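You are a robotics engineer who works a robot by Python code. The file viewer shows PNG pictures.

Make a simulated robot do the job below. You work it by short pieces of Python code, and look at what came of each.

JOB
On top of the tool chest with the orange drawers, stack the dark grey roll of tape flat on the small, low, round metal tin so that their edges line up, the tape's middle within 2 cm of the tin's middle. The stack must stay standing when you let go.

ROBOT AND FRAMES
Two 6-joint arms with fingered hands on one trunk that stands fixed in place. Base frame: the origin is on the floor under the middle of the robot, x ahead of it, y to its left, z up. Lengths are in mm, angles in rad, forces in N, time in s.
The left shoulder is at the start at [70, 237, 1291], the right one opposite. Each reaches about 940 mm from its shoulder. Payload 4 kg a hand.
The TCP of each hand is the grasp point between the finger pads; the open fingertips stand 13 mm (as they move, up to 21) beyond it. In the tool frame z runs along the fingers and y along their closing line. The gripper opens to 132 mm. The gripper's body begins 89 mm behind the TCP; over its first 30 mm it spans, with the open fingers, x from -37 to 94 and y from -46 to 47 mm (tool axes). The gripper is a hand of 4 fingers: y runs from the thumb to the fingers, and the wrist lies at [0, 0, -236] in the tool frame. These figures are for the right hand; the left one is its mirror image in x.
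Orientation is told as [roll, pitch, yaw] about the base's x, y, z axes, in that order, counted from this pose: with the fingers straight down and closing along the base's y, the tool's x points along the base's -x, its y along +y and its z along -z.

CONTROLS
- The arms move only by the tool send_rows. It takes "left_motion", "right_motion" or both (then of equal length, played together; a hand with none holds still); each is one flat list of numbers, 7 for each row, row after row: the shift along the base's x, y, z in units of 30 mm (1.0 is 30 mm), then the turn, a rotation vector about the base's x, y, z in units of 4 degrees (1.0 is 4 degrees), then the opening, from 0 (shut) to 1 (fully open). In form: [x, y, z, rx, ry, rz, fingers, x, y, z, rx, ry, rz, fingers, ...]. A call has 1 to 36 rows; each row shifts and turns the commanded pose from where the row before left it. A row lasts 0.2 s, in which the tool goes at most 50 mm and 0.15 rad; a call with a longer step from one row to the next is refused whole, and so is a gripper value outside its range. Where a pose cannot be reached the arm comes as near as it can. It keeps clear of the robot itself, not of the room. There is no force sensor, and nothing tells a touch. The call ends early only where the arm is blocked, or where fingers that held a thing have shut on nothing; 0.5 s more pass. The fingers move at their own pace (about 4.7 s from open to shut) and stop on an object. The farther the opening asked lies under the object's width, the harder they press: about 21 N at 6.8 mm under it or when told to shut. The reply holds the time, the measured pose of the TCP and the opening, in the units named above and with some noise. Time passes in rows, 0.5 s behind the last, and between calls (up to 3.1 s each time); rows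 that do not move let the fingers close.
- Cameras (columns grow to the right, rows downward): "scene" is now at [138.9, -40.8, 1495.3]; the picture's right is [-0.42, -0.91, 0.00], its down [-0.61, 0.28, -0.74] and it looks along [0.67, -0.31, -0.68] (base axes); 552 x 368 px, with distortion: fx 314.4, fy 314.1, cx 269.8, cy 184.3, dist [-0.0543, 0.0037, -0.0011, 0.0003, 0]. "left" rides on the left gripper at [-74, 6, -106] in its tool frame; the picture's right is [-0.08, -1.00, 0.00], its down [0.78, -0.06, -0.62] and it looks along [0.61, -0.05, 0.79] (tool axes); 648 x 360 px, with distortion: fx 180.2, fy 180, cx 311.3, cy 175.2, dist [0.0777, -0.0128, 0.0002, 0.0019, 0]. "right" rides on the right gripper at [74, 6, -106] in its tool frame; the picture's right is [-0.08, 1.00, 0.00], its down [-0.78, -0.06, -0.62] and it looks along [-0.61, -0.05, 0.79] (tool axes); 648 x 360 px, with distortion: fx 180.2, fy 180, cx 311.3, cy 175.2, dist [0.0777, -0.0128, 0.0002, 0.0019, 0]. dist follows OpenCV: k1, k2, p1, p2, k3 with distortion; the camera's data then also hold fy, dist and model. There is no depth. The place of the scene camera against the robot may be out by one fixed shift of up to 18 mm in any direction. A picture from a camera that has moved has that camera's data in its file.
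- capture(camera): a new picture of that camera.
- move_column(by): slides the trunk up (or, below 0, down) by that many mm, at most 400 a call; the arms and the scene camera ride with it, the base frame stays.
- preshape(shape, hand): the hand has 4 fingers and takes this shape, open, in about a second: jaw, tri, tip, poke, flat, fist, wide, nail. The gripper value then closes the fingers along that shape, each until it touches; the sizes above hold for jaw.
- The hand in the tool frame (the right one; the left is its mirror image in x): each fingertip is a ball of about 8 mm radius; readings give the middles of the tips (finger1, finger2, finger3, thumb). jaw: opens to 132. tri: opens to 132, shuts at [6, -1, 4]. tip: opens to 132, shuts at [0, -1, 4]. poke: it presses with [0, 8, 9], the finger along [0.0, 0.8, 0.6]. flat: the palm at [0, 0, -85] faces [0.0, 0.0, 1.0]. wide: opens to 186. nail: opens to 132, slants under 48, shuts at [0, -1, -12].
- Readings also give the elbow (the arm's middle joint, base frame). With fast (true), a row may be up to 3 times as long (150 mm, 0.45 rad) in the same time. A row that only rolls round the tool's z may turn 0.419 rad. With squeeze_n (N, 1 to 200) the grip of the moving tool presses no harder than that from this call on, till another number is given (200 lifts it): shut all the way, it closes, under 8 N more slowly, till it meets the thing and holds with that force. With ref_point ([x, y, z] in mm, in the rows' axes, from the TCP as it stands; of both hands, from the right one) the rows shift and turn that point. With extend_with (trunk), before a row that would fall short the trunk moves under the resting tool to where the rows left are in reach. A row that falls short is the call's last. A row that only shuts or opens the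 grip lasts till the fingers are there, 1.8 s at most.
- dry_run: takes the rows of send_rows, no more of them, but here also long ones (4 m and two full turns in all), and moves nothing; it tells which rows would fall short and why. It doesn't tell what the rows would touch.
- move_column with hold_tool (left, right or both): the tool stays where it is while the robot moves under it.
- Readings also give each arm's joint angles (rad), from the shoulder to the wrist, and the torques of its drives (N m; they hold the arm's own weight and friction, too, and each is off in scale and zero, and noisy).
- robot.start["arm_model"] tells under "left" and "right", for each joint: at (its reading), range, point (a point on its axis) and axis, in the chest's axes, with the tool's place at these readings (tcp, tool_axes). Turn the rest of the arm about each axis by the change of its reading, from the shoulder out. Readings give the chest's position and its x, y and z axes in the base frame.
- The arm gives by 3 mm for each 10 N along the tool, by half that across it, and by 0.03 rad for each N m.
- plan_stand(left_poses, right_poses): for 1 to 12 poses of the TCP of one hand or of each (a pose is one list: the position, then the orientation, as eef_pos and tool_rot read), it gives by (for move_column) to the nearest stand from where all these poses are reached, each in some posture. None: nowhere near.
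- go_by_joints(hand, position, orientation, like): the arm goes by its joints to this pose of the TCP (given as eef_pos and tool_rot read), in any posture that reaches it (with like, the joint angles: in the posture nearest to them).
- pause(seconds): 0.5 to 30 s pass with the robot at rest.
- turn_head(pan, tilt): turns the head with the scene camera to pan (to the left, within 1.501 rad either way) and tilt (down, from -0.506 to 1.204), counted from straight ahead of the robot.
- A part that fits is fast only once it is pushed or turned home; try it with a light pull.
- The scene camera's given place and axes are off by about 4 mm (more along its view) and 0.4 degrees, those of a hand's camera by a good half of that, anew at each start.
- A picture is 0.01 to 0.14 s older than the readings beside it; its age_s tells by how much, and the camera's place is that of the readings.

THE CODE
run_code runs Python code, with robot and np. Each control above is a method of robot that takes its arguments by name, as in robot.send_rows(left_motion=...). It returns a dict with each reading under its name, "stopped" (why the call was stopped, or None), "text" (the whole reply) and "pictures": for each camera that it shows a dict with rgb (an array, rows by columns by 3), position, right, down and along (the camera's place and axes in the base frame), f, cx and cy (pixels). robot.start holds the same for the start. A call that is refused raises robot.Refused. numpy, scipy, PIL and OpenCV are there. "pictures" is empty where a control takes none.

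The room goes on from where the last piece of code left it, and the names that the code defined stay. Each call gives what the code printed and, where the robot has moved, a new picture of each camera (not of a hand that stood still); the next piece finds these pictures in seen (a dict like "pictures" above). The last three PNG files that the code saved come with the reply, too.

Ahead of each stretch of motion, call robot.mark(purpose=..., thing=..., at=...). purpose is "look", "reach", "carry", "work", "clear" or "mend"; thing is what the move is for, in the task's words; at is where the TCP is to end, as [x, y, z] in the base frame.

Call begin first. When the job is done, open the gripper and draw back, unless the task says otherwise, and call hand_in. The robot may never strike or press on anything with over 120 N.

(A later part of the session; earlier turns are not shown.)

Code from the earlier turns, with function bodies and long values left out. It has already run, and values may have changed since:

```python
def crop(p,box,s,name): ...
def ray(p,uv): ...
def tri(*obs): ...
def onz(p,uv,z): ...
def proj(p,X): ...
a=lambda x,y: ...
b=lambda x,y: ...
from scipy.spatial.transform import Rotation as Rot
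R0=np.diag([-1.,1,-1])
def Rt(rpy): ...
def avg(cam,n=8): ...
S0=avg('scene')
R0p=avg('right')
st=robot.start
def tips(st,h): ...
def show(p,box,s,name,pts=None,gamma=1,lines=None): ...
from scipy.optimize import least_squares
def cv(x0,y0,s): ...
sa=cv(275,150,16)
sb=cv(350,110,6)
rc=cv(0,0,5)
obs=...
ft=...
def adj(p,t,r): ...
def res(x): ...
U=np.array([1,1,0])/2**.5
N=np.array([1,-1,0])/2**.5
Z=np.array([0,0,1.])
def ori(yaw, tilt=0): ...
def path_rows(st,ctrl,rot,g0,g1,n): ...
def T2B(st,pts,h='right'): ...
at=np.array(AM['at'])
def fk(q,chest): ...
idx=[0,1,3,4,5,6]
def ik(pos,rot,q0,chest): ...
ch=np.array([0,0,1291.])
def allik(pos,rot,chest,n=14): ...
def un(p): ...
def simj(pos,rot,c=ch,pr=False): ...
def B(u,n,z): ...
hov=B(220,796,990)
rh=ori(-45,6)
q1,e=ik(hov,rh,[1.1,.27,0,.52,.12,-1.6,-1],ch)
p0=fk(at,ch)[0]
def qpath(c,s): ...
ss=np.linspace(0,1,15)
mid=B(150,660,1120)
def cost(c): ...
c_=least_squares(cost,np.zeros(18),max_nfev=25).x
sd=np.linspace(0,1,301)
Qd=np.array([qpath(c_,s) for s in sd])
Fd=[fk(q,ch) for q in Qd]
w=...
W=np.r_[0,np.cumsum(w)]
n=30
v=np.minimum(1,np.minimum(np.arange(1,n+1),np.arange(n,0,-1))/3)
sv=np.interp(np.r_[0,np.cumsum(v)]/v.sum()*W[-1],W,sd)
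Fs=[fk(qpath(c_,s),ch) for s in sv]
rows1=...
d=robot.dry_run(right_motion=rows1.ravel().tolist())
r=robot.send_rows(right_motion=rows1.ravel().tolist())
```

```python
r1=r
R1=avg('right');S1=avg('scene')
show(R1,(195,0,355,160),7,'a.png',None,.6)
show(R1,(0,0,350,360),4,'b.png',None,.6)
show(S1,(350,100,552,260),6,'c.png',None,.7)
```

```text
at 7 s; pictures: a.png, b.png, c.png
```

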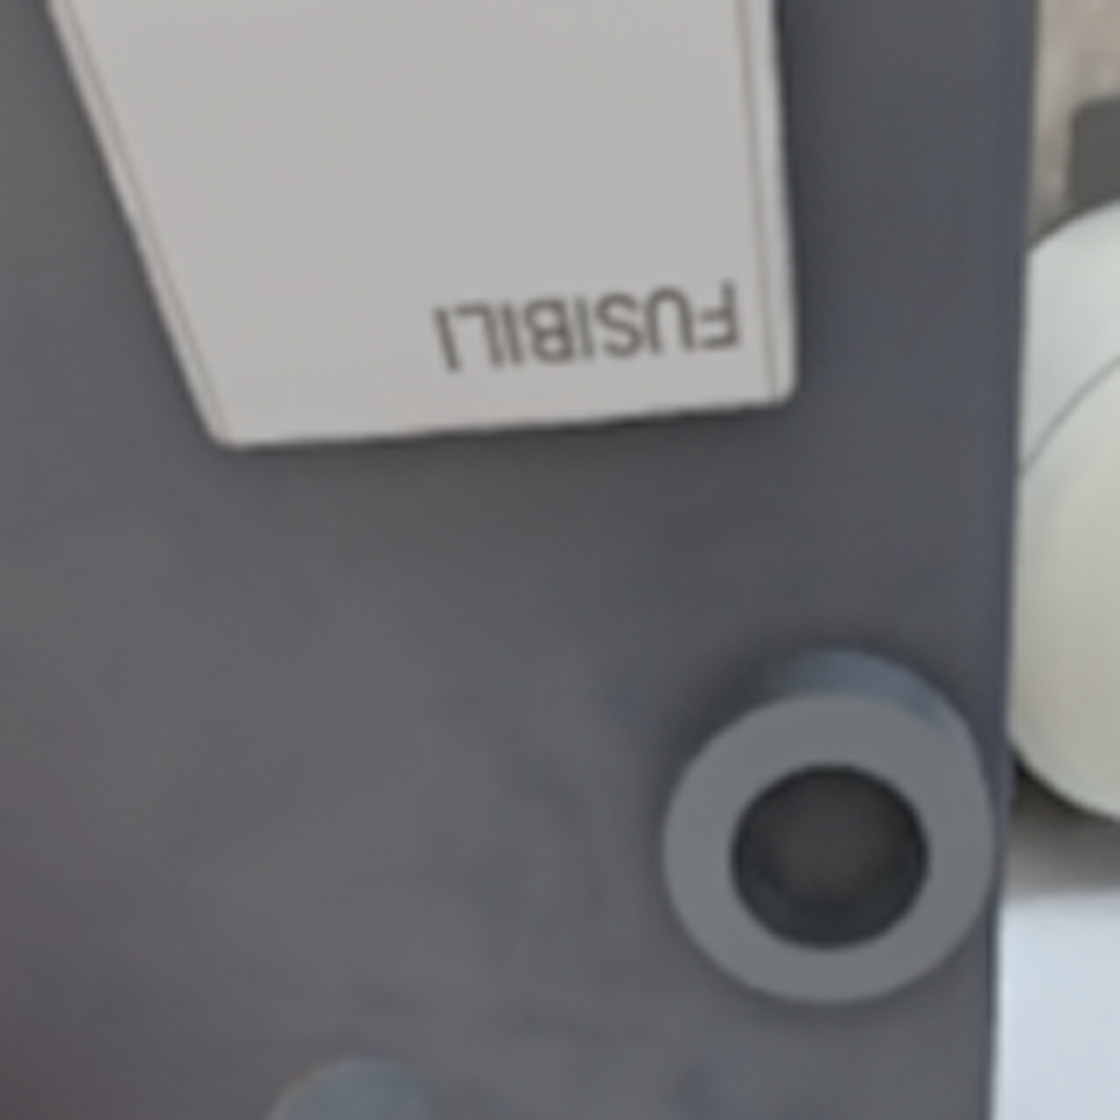

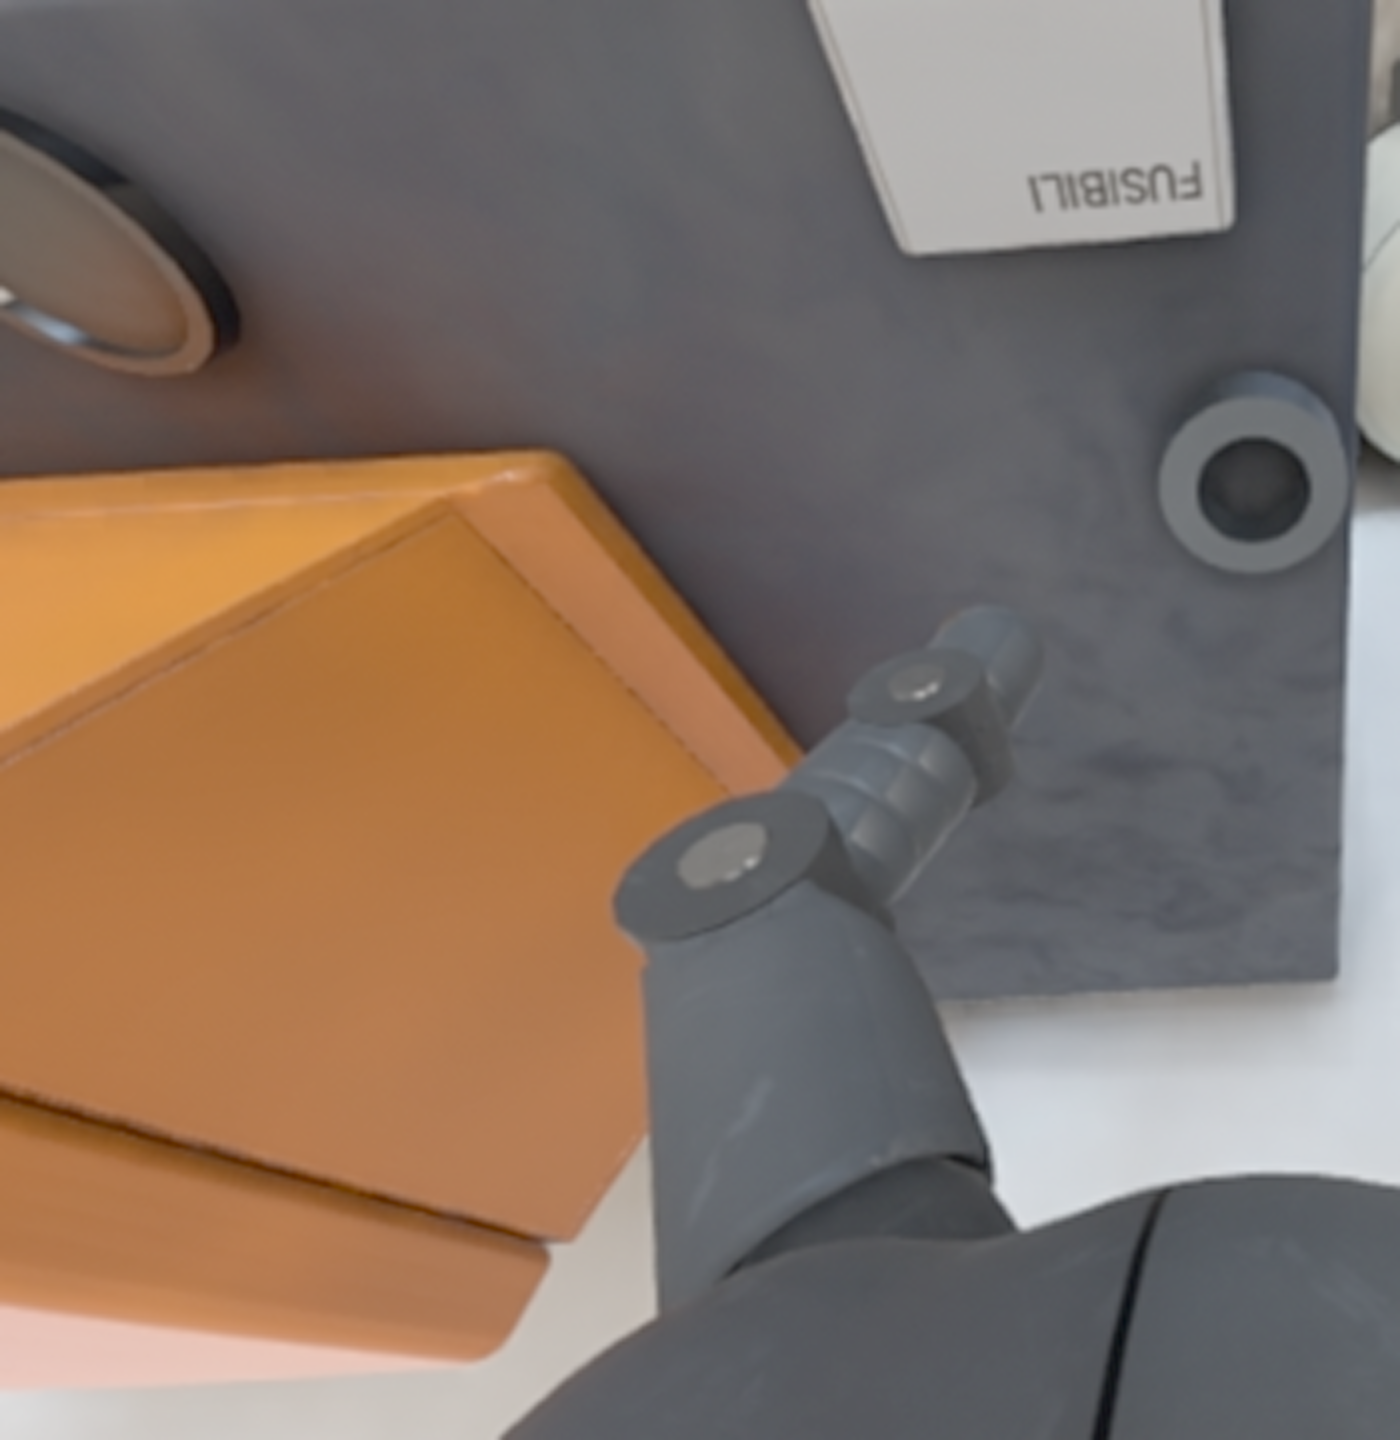

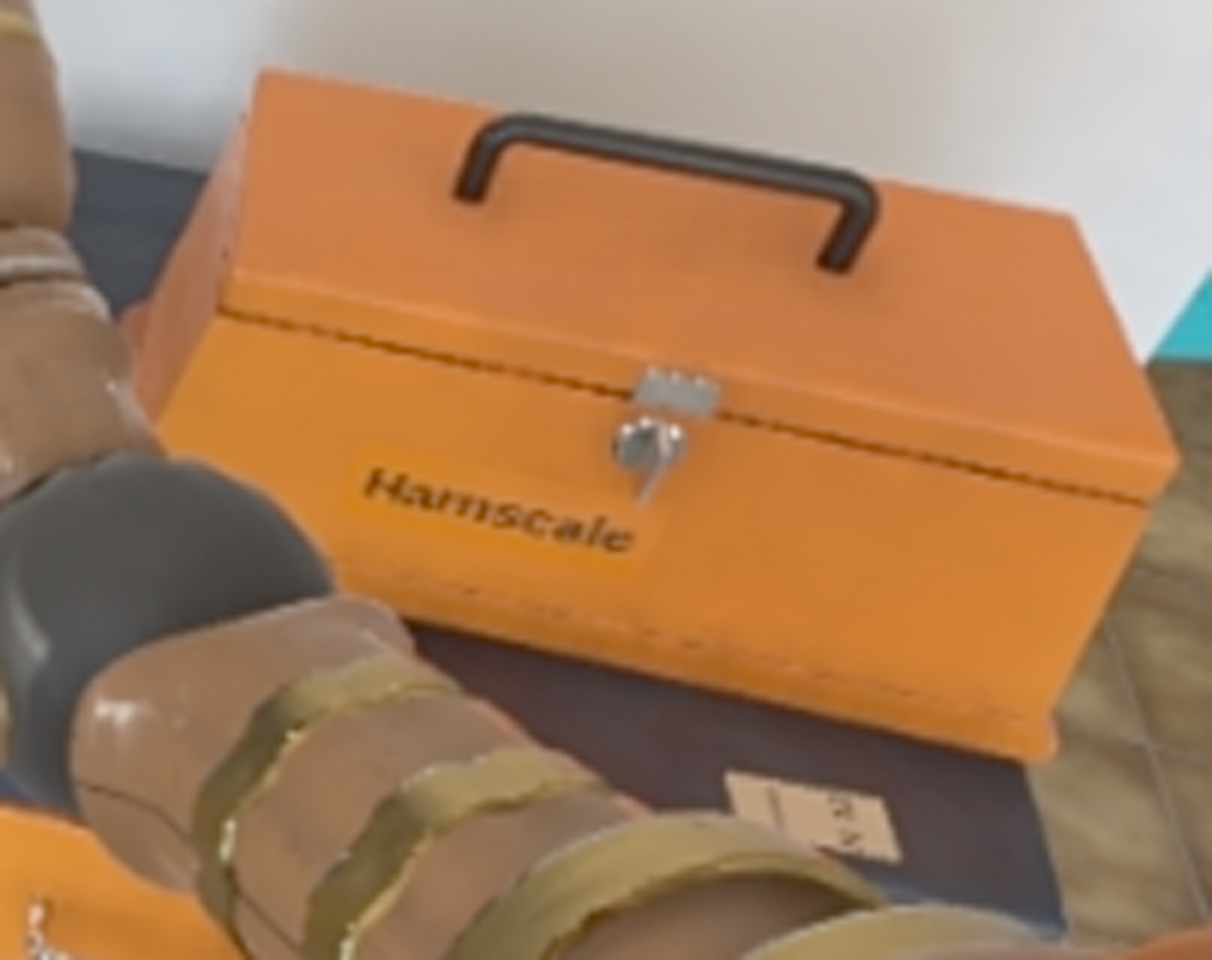

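```python
ra=cv(195,0,7);rb=cv(0,0,4);sc=cv(350,100,6)
views={'S0':S0,'R0':R0p,'R1':R1}
O={n:{'S0':v[0],'R0':v[1]} for n,v in obs.items() if n not in('tape','tin')}
onp={n for n,v in obs.items() if v[2]}
O['bBR']['R1']=ra(216,448);O['bBL']['R1']=ra(798,400);O['chestBL']['R1']=rb(1337,978);O['tbL']['R1']=rb(562,450)
O['lidFL']={'S0':sc(218,311),'R0':rc(1311,995)}
O['lidtopFL']={'S0':sc(232,272),'R0':rc(1297,1040)}
O['lidtopBL']={'S0':sc(260,69),'R1':rb(495,1362)}
circ={'tape_top':{'R1':[ra(*u) for u in [(663,855),(830,692),(996,850),(828,1003),(712,962),(945,960),(712,738),(947,736)]],'S0':[sa(*u) for u in [(578,298),(440,203),(445,385),(315,290)]],'R0':[b(*u) for u in [(655,748),(720,700),(786,748),(720,797)]]},
'tape_in':{'R1':[ra(*u) for u in [(729,858),(830,763),(930,856),(829,950)]],'S0':[sa(*u) for u in [(358,292),(516,295),(436,243),(438,343)]],'R0':[b(*u) for u in [(682,748),(757,748),(720,720),(720,777)]]},
'tape_bot':{'R1':[ra(*u) for u in [(830,648),(780,657),(890,660)]]},
'tin_top':{'R1':[rb(*u) for u in [(0,127),(100,190),(180,268),(214,335),(198,368),(155,377),(80,358),(0,318)]],'R0':[b(*u) for u in [(190,240),(270,310),(355,245)]]},
'tin_in':{'R1':[rb(*u) for u in [(190,325),(175,350),(140,358),(70,338),(0,303),(150,258)]]},
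'tin_bot':{'R1':[rb(*u) for u in [(0,108),(115,168),(200,245),(240,320)]],'R0':[b(262,140)],'S0':[sb(212,627)]}}
def cams(x):
    out={}
    for i,(k,p) in enumerate(views.items()):
        if k[0]=='S': out[k]=adj(p,x[:3],x[3:6])
        else:
            M=np.stack([p['right'],p['down'],p['along']],1);e=x[23+6*i:29+6*i]
            out[k]=adj(p,M@x[6:9]+e[:3],M@x[9:12]+e[3:])
    return out
def onzf(p,uv,z):
    o,d=ray(p,uv);return o+d*(z-o[2])/d[2]
def BA():
    nm=list(O);nv=len(views);k0=23+6*nv
    x0=np.r_[np.zeros(12),897, 725,-415,18,24,14, 512,-537,7,25,22,np.zeros(6*nv),np.concatenate([tri(*[(views[k],u) for k,u in O[n].items()])[0] for n in nm])]
    def res(x):
        C=cams(x);E=x[23:k0].reshape(-1,6)
        o=[x[:3]/10,x[3:6]/.005,x[6:9]/2,x[9:12]/.004,E[:,:3].ravel()/.4,E[:,3:].ravel()/.001]
        for n,Y in zip(nm,x[k0:].reshape(-1,3)):
            for k,u in O[n].items(): o.append((proj(C[k],Y)[0]-u)/.5)
            if n in onp:o.append([(Y[2]-x[12])/1])
        for Y,u in ft:o.append((proj(C['S0'],Y)[0]-u)/1.)
        G={'tape_top':(x[13:15],x[15],x[16]),'tape_in':(x[13:15],x[15],x[17]),'tape_bot':(x[13:15],0,x[16]),'tin_top':(x[18:20],x[20],x[21]),'tin_in':(x[18:20],x[20],x[22]),'tin_bot':(x[18:20],0,x[21])}
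        for n,(c,h,rad) in G.items():
            for k,us in circ[n].items():
                for u in us:
                    Y=onzf(C[k],u,x[12]+h);sg=.5*np.linalg.norm(Y-C[k]['position'])/C[k]['f']
                    o.append([(np.linalg.norm(Y[:2]-c)-rad)/sg])
        return np.concatenate(o)
    so=least_squares(res,x0,x_scale='jac',loss='soft_l1',max_nfev=60);x=so.x
    sd=np.sqrt(np.diag(np.linalg.pinv(so.jac.T@so.jac)))
    print('cost',so.cost,'cam',x[:12]);print('ztop',x[12],sd[12]);print('tape',x[13:18],sd[13:18],un([*x[13:15],0]));print('tin',x[18:23],sd[18:23],un([*x[18:20],0]))
    for n,Y in zip(nm,x[k0:].reshape(-1,3)):print(n,un(Y).round(1))
    return x
x=BA();C=cams(x)
def ring(c,z,r): t=np.linspace(0,2*np.pi,60);return np.stack([c[0]+r*np.cos(t),c[1]+r*np.sin(t),z+0*t],1)
def rings(x): return [ring(x[13:15],x[12]+x[15],x[16]),ring(x[13:15],x[12],x[16]),ring(x[18:20],x[12]+x[20],x[21]),ring(x[18:20],x[12],x[21])]
show(C['R1'],(0,0,350,160),4,'a.png',None,.6,rings(x))
show(C['S0'],(280,150,410,230),10,'b.png',None,.6,rings(x))
show(C['R0'],(250,115,360,220),10,'c.png',None,.6,rings(x))
# second block: rays in the tool frame at the start
sq=cv(390,0,7);Mt=Rt(st['right_tool_rot'])
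for u in [(165,595),(205,468),(243,456),(300,485),(645,838),(690,915),(850,845),(815,770)]:
    o,d=ray(C['S0'],sq(*u));o=(o-st['right_eef_pos'])@Mt;d=d@Mt
    print(u,[ (o+d*(y-o[1])/d[1]).round() for y in (25,0,-25,-50)])
```

```text
cost 22.143299550284823 cam [-1.664 -0.758 -9.226  0.001 -0.004 -0.002  0.549  1.889  0.466 -0.014
  0.003  0.002]
ztop 903.279740891212 1.8043074737362725
tape [ 726.844 -414.067   14.416   24.542   14.688] [1.343 1.128 0.902 0.286 0.275] [221.167 806.746   0.   ]
tin [ 513.812 -536.406    6.641   24.231   20.314] [1.313 1.256 0.589 0.362 0.46 ] [-15.976 742.616   0.   ]
st1 [-222.2  741.8  903.4]
st2 [-283.   748.2  903.4]
st3 [-284.9  715.8  903.1]
st4 [-224.5  711.1  903. ]
chestBL [ 246.3 1128.   902.8]
latchTL [-137.9  783.5 1056. ]
latchTR [-163.7  778.4 1061. ]
handle [-202.9  847.7 1078.7]
key [-151.3  762.6 1012. ]
bFR [159.6 715.8 928.5]
bBR [159.6 747.5 929.6]
bBL [221.7 747.5 930. ]
bFL [222.1 713.9 927.6]
bFRb [159.5 711.6 903.2]
tbL [ 45.3 790.8 902.6]
drawerTL [225.8 705.7 809.9]
lidFL [  15.8  791.5 1037.7]
lidtopFL [  15.6  792.2 1058.2]
lidtopBL [  16.6  953.6 1063. ]
(165, 595) [array([ -40.,   25., -116.]), array([ -60.,    0., -103.]), array([-81., -25., -90.]), array([-101.,  -50.,  -76.])]
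(205, 468) [array([ -39.,   25., -144.]), array([ -60.,   -0., -132.]), array([ -80.,  -25., -121.]), array([-101.,  -50., -109.])]
(243, 456) [array([ -31.,   25., -149.]), array([ -51.,    0., -138.]), array([ -71.,  -25., -127.]), array([ -91.,  -50., -116.])]
(300, 485) [array([ -16.,   25., -149.]), array([ -35.,   -0., -138.]), array([ -54.,  -25., -127.]), array([ -73.,  -50., -116.])]
(645, 838) [array([  77.,   25., -121.]), array([  64.,    0., -108.]), array([ 51., -25., -95.]), array([ 38., -50., -82.])]
(690, 915) [array([  90.,   25., -113.]), array([ 78.,   0., -99.]), array([ 66., -25., -86.]), array([ 54., -50., -72.])]
(850, 845) [array([ 108.,   25., -137.]), array([  97.,    0., -125.]), array([  87.,  -25., -113.]), array([  76.,  -50., -101.])]
(815, 770) [array([  97.,   25., -145.]), array([  86.,    0., -133.]), array([  74.,  -25., -122.]), array([  63.,  -50., -111.])]
at 7 s; pictures: a.png, b.png, c.png
```

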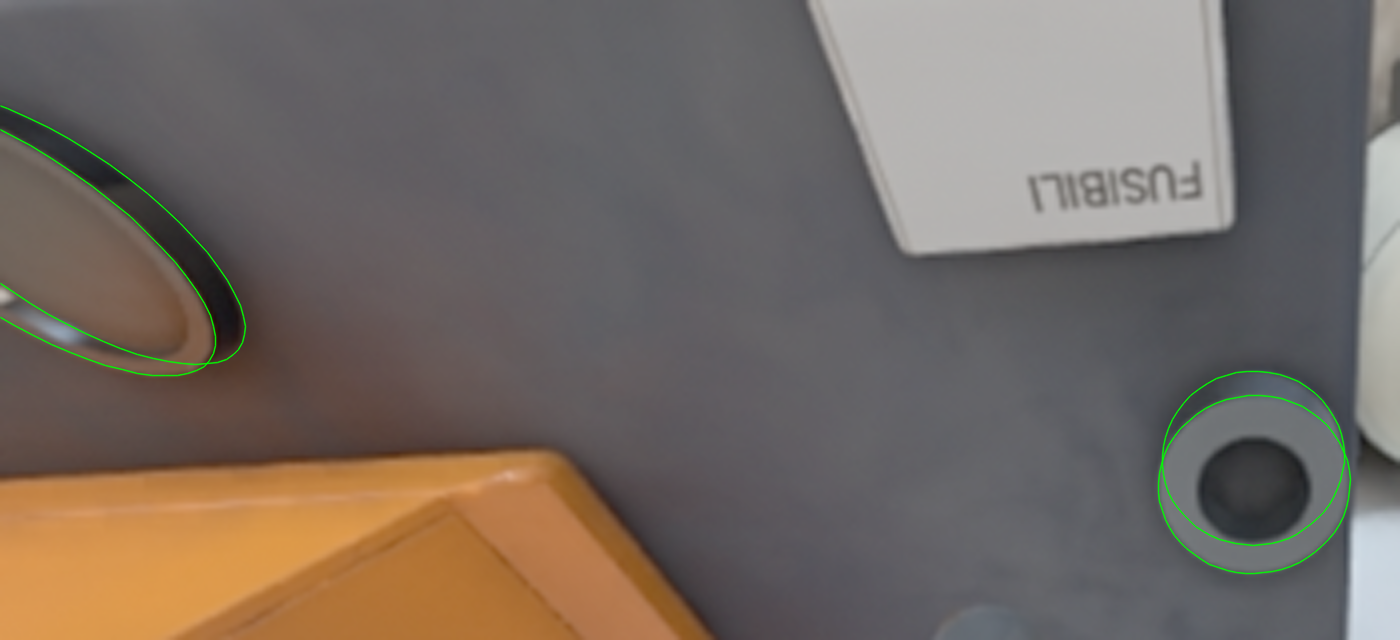

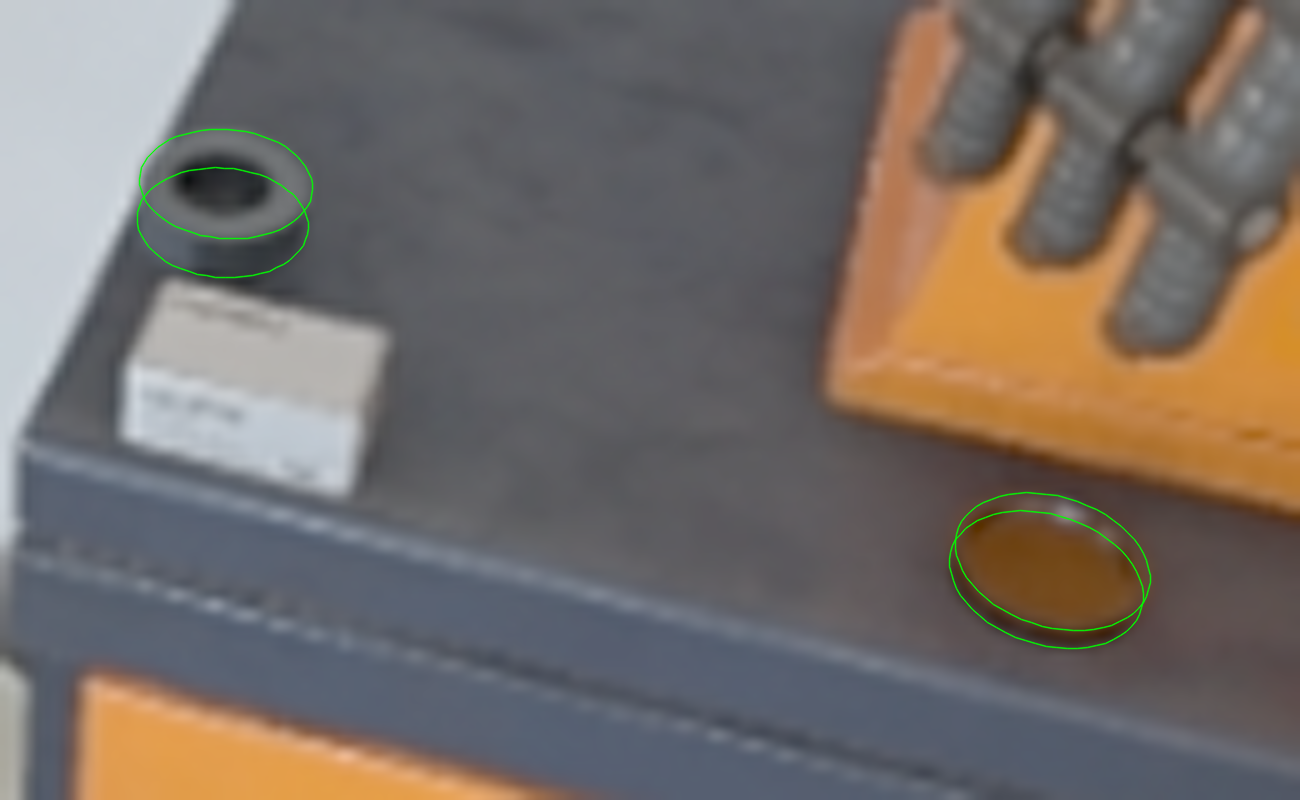

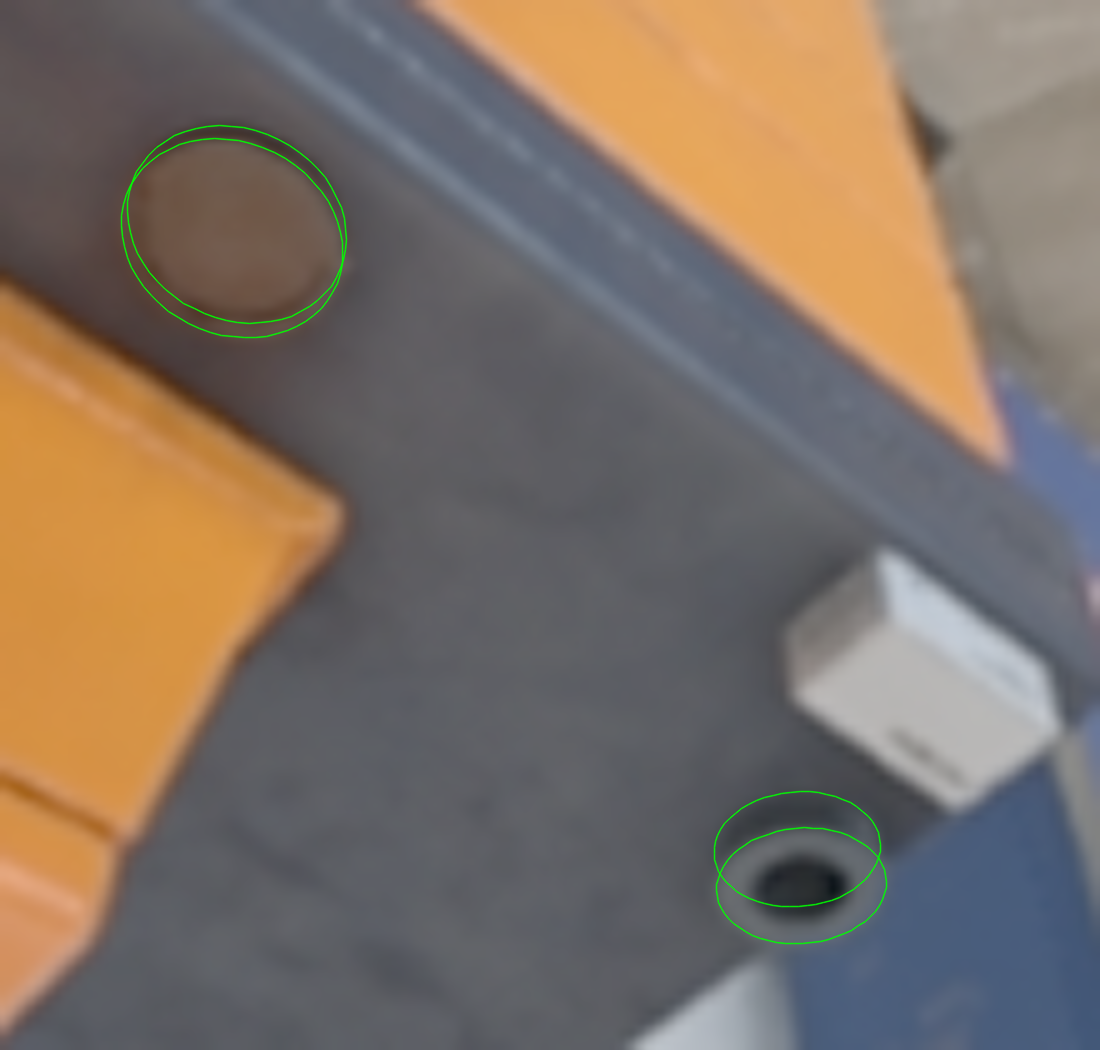

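```python
show(R1,(330,0,648,360),4,'a.png',None,.6)
show(R0p,(310,110,420,310),7,'b.png',None,.6)
show(S0,(90,0,290,310),5,'c.png',None,.6)
```

```text
at 7 s; pictures: a.png, b.png, c.png
```

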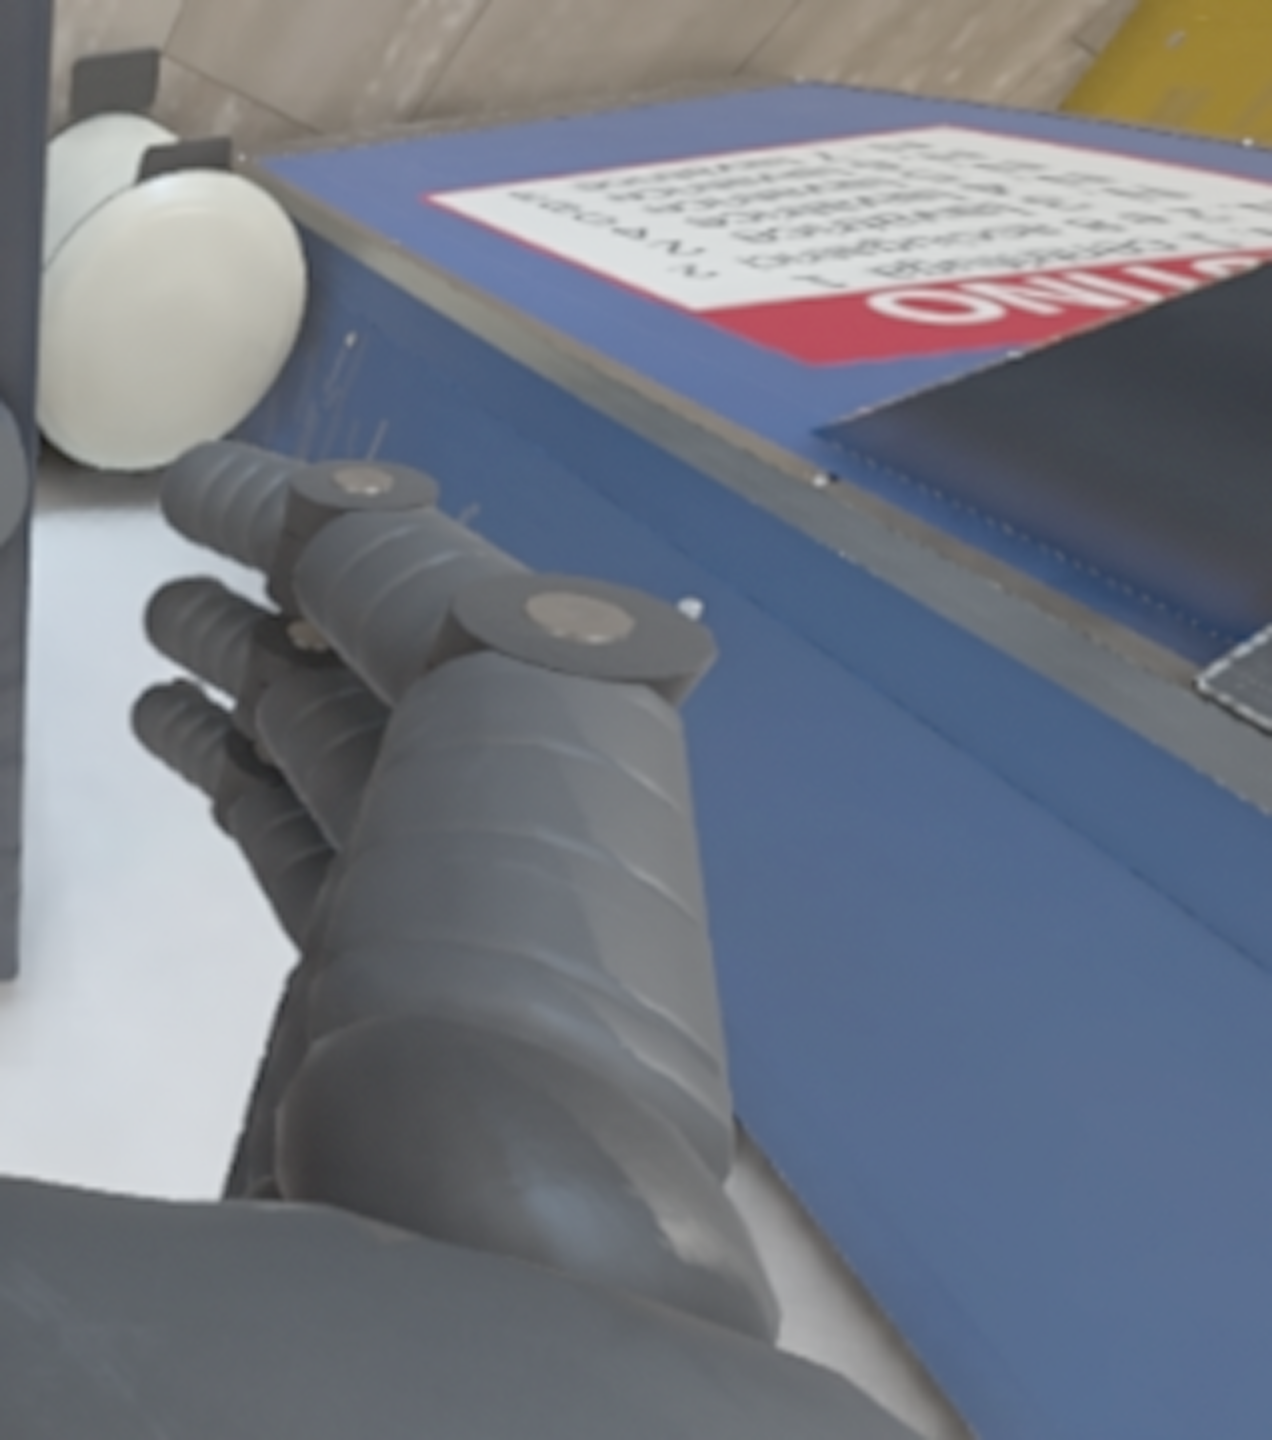

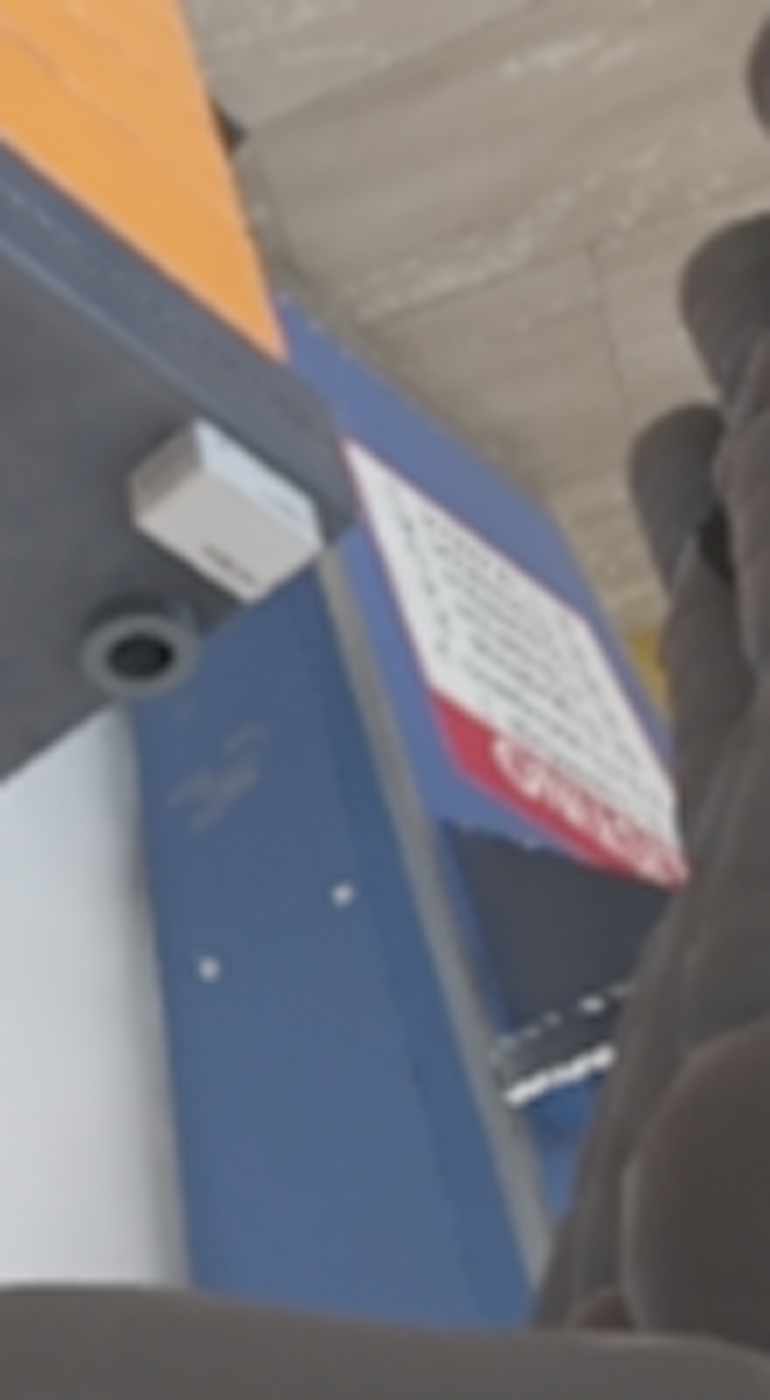

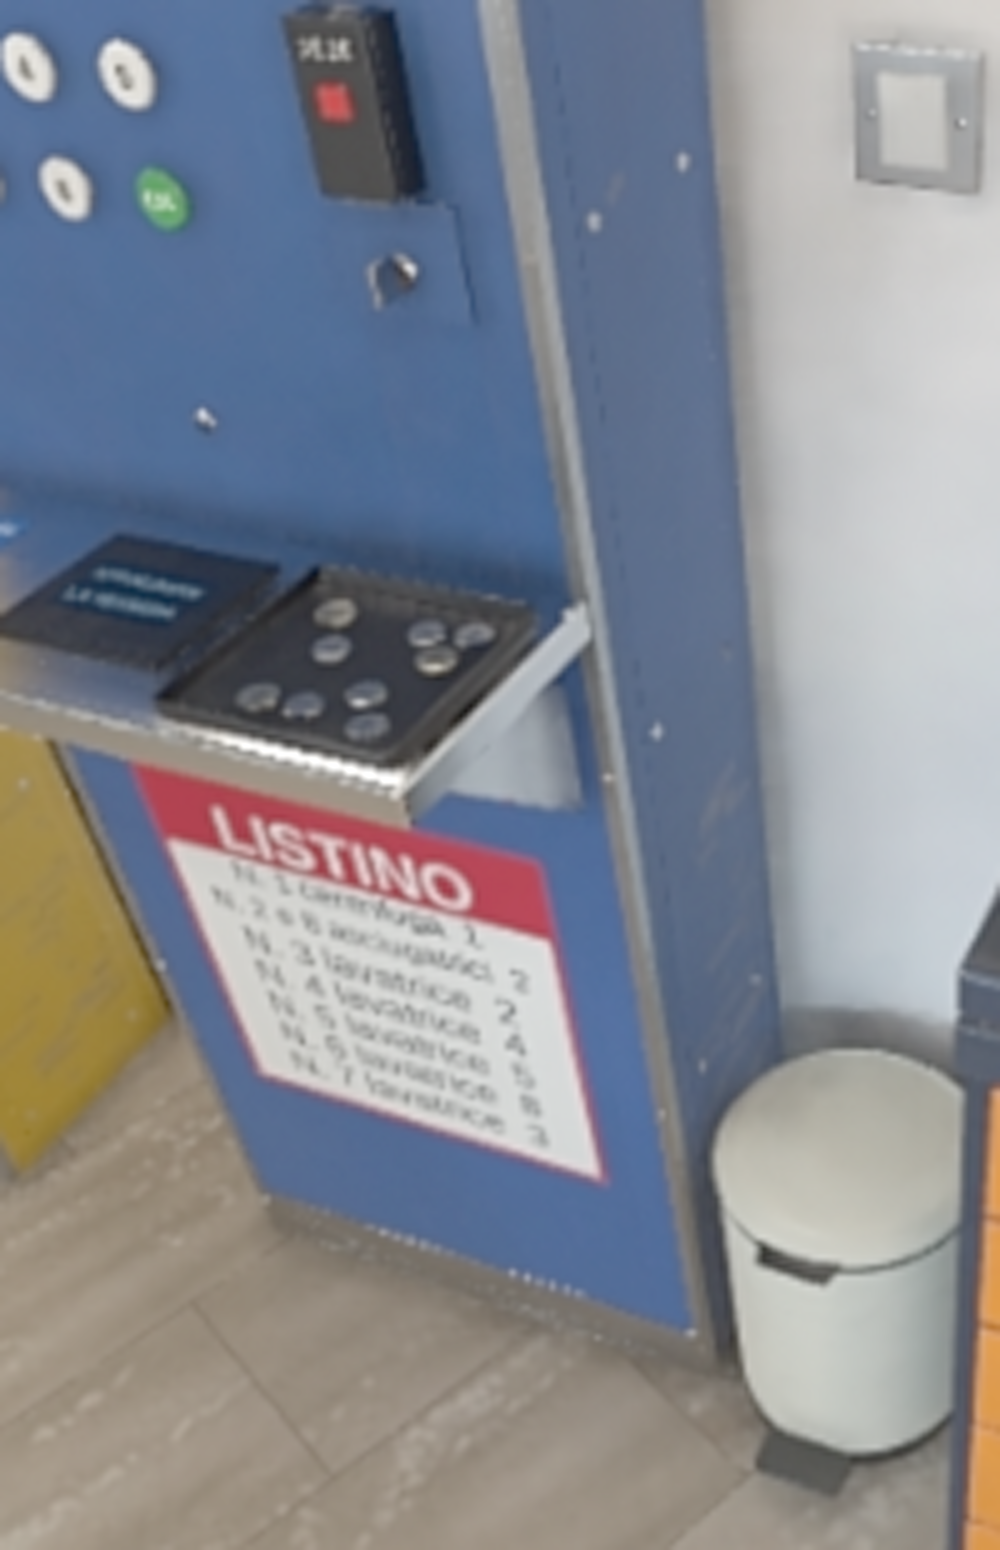

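```python
va=cv(330,0,4);vb=cv(310,110,7);vc=cv(90,0,5)
O['pBR']={'R1':va(432,197),'R0':vb(350,440),'S0':vc(601,1180)}
O['pBL']={'R1':va(943,126),'R0':vb(583,620),'S0':vc(262,1072)}
O['pMR']={'R1':va(700,311),'R0':vb(434,686),'S0':vc(549,940)}
O['pTR']={'R1':va(813,368),'R0':vb(458,768),'S0':vc(540,862)}
O['screw']={'R1':va(690,608),'R0':vb(343,893),'S0':vc(657,732)}
x=BA();C=cams(x)
def vert(p,u1,u2):
    n=np.cross(ray(p,u1)[1],ray(p,u2)[1]);return round(n[2]/np.linalg.norm(n),4)
for u1,u2 in [((310,228),(1268,812)),((738,1115),(975,1436)),((432,197),(700,311))]:
    print(vert(R1,va(*u1),va(*u2)),vert(C['R1'],va(*u1),va(*u2)))
show(C['R1'],(200,90,440,220),6,'a.png',tips(r1,'right'),.6)
for pos in [B(221,806,918),B(150,770,970),B(90,740,970),B(40,740,960),B(-16,742,950),B(-16,742,925),B(-16,680,1000)]:
    print(un(pos).round(),*ik(pos,ori(-45,15),q1,ch))
```

```text
cost 25.208193376950387 cam [-2.056 -0.54  -9.384  0.001 -0.005 -0.003  0.598  2.732  0.612 -0.012
  0.003  0.002]
ztop 903.2498444588339 1.759172256465498
tape [ 727.185 -414.467   14.277   24.598   14.712] [1.309 1.097 0.889 0.262 0.27 ] [221.125 807.27    0.   ]
tin [ 513.757 -536.732    6.713   24.205   20.294] [1.195 1.222 0.589 0.359 0.457] [-16.246 742.808   0.   ]
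st1 [-222.5  742.   903.4]
st2 [-283.4  748.3  903.4]
st3 [-285.3  715.9  903.1]
st4 [-224.8  711.2  903. ]
chestBL [ 246.  1128.   902.7]
latchTL [-138.   784.1 1055.8]
latchTR [-164.1  779.6 1060.3]
handle [-204.3  850.9 1077. ]
key [-151.5  763.3 1011.6]
bFR [159.6 716.3 928.3]
bBR [159.4 747.9 929.6]
bBL [221.7 748.  929.8]
bFL [222.1 714.5 927.3]
bFRb [159.5 711.9 903.2]
tbL [ 45.1 791.  902.6]
drawerTL [225.8 706.2 809.6]
lidFL [  15.7  791.7 1037.8]
lidtopFL [  15.5  792.4 1058.3]
lidtopBL [  16.3  954.1 1062.8]
pBR [662.6 905.6 305.3]
pBL [1053.   906.8  300.4]
pMR [661.5 904.3 616.8]
pTR [655.2 905.1 699.7]
screw [574.  969.7 799.8]
-0.0027 0.0058
-0.0134 -0.0085
-0.0065 0.003
[221. 806. 918.] [ 0.839  0.237  0.     1.     0.006 -1.639 -0.945] 2.6467171774142076e-13
[150. 770. 970.] [ 0.665  0.373  0.     1.437  0.157 -1.908 -0.921] 2.361125391709721e-13
[ 90. 740. 970.] [ 0.491  0.532  0.     1.674  0.352 -1.966 -0.823] 1.3380114716185939e-11
[ 40. 740. 960.] [ 0.364  0.705  0.     1.74   0.54  -1.891 -0.747] 1.2769185515279296e-12
[-16. 742. 950.] [ 0.191  0.94   0.     1.783  0.768 -1.728 -0.657] 4.7694366735255696e-12
[-16. 742. 925.] [ 0.163  0.904  0.     1.757  0.726 -1.688 -0.675] 3.9486160769166566e-13
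[ -16.  680. 1000.] [ 0.085  1.157  0.     2.04   0.985 -1.736 -0.395] 2.366768846784432e-13
at 7 s; pictures: a.png
```

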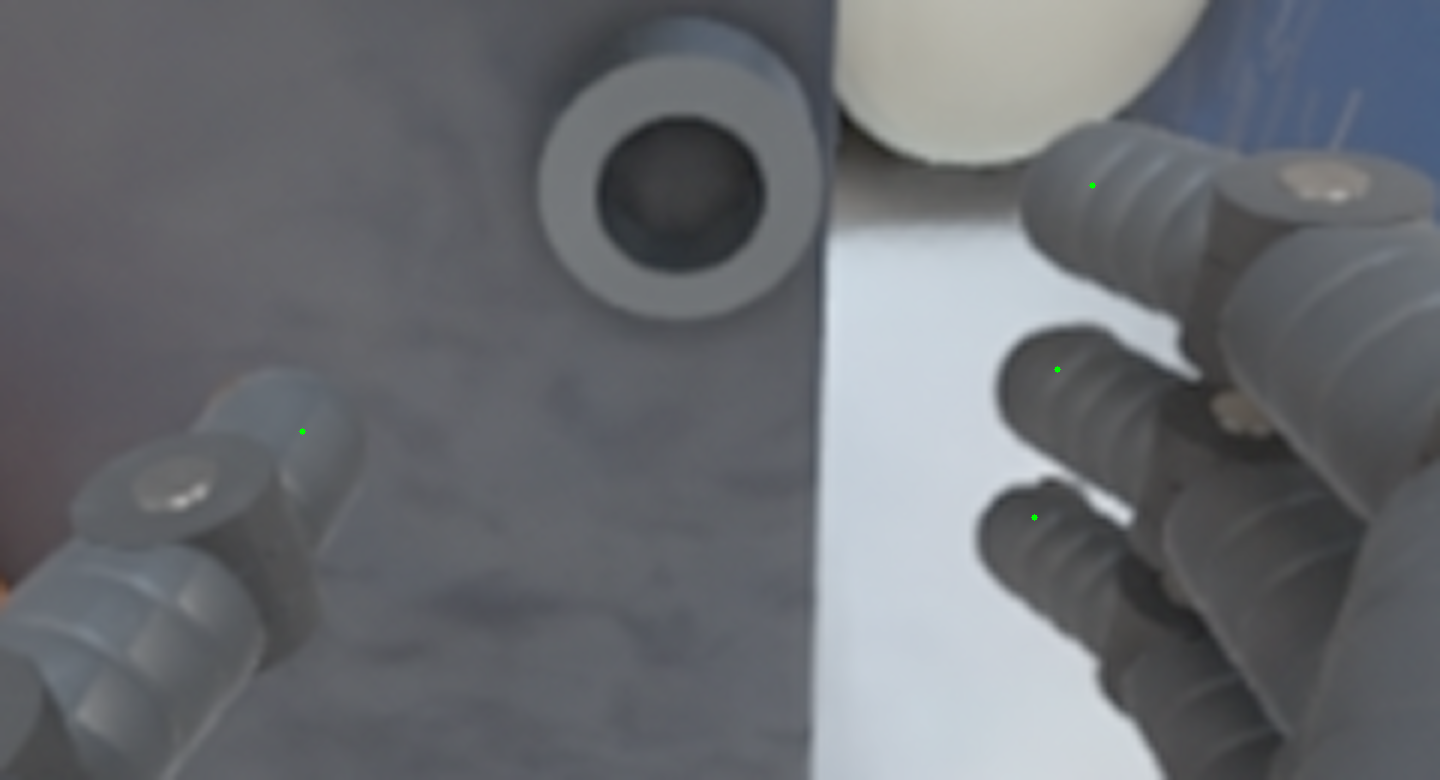

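```python
rg15=ori(-45,15);Mg=rg15.as_matrix()@R0
pinch=np.array([0,-1,4.5])
pre=B(221,807,936)-Mg@pinch
robot.mark(purpose='reach',thing='dark grey roll of tape',at=pre.round().tolist())
r=robot.preshape(shape='tip',hand='right');print(r['right_opening'],r['right_fingertips'])
rows=path_rows(r,[pre+[0,0,25],pre],rg15,min(1,r['right_opening']/132),.54,9)
d=robot.dry_run(right_motion=rows);print(d['text'])
if 'every row is in reach' in d['text']:
    r=robot.send_rows(right_motion=rows)
def pr(r):
    print(r['stopped'],r['time_s'],r['right_eef_pos'],un(r['right_eef_pos']).round(1),r['right_tool_rot'],r['right_opening'],r['right_fingertips'],r['right_joint angles'],r['right_joint torques'],r['chest position']);print(un(tips(r,'right')).round(1))
pr(r)
```

```text
131.7 [[23.6, 99.6, -9.1], [0.4, 73.6, 4.9], [-23.5, 99.7, -8.8], [-0.6, -74.3, 4.4]]
every row is in reach
right fingertips at the last pose, as now bent (base frame): [[779.0, -326.0, 943.0], [779.0, -362.0, 935.0], [810.0, -358.0, 955.0], [675.0, -467.0, 935.0]]
None 10.5 [725.5, -413.5, 939.9] [220.6 805.4 939.9] [0.0, -0.258, -0.785] 70.5 [[23.6, 101.7, -11.3], [0.5, 43.1, 4.5], [-22.3, 101.9, -12.1], [0.0, -46.3, 2.8]] [0.857, 0.243, 0.0, 1.035, 0.007, -1.695, -0.951] [21.74, 6.18, -1.48, 7.56, -0.1, 0.18, 0.23] [0.4, -1.3, 1291.2]
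[[322.3 779.7 944.8]
 [263.7 806.  935.4]
 [322.5 823.8 957.3]
 [174.3 806.1 937.2]]
at 11 s; pictures: scene, right
```

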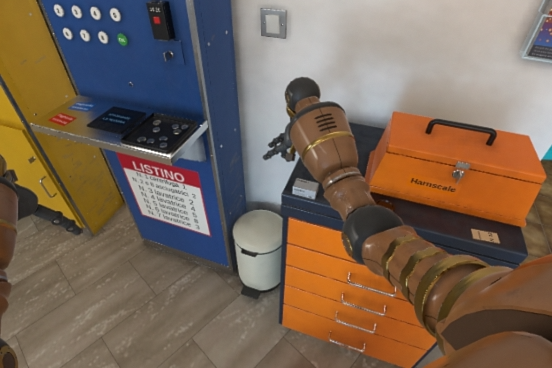

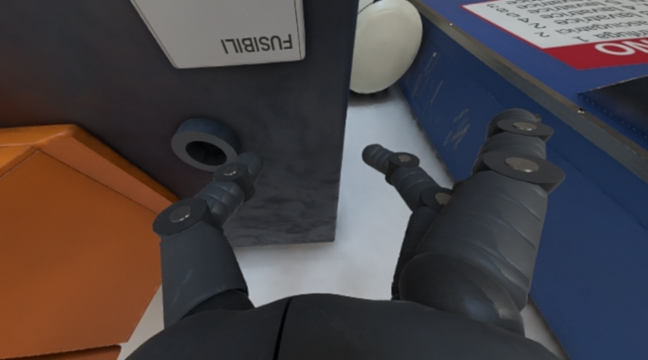

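```python
r2=r
Ra=robot.capture(camera='right')['pictures']['right']
R2=avg('right');S2=avg('scene')
print(np.abs(Ra['rgb'][110:180,160:245].astype(float)-R2['rgbf'][110:180,160:245]).mean(),np.abs(seen['right']['rgb'][110:180,160:245].astype(float)-R2['rgbf'][110:180,160:245]).mean())
show(R2,(155,100,275,190),10,'a.png',None,.55)
show(R2,(0,0,360,270),4,'b.png',None,.6)
show(S2,(255,110,415,220),8,'c.png',None,.6)
```

```text
2.222471988795518 4.297906162464986
at 11 s; pictures: a.png, b.png, c.png
```

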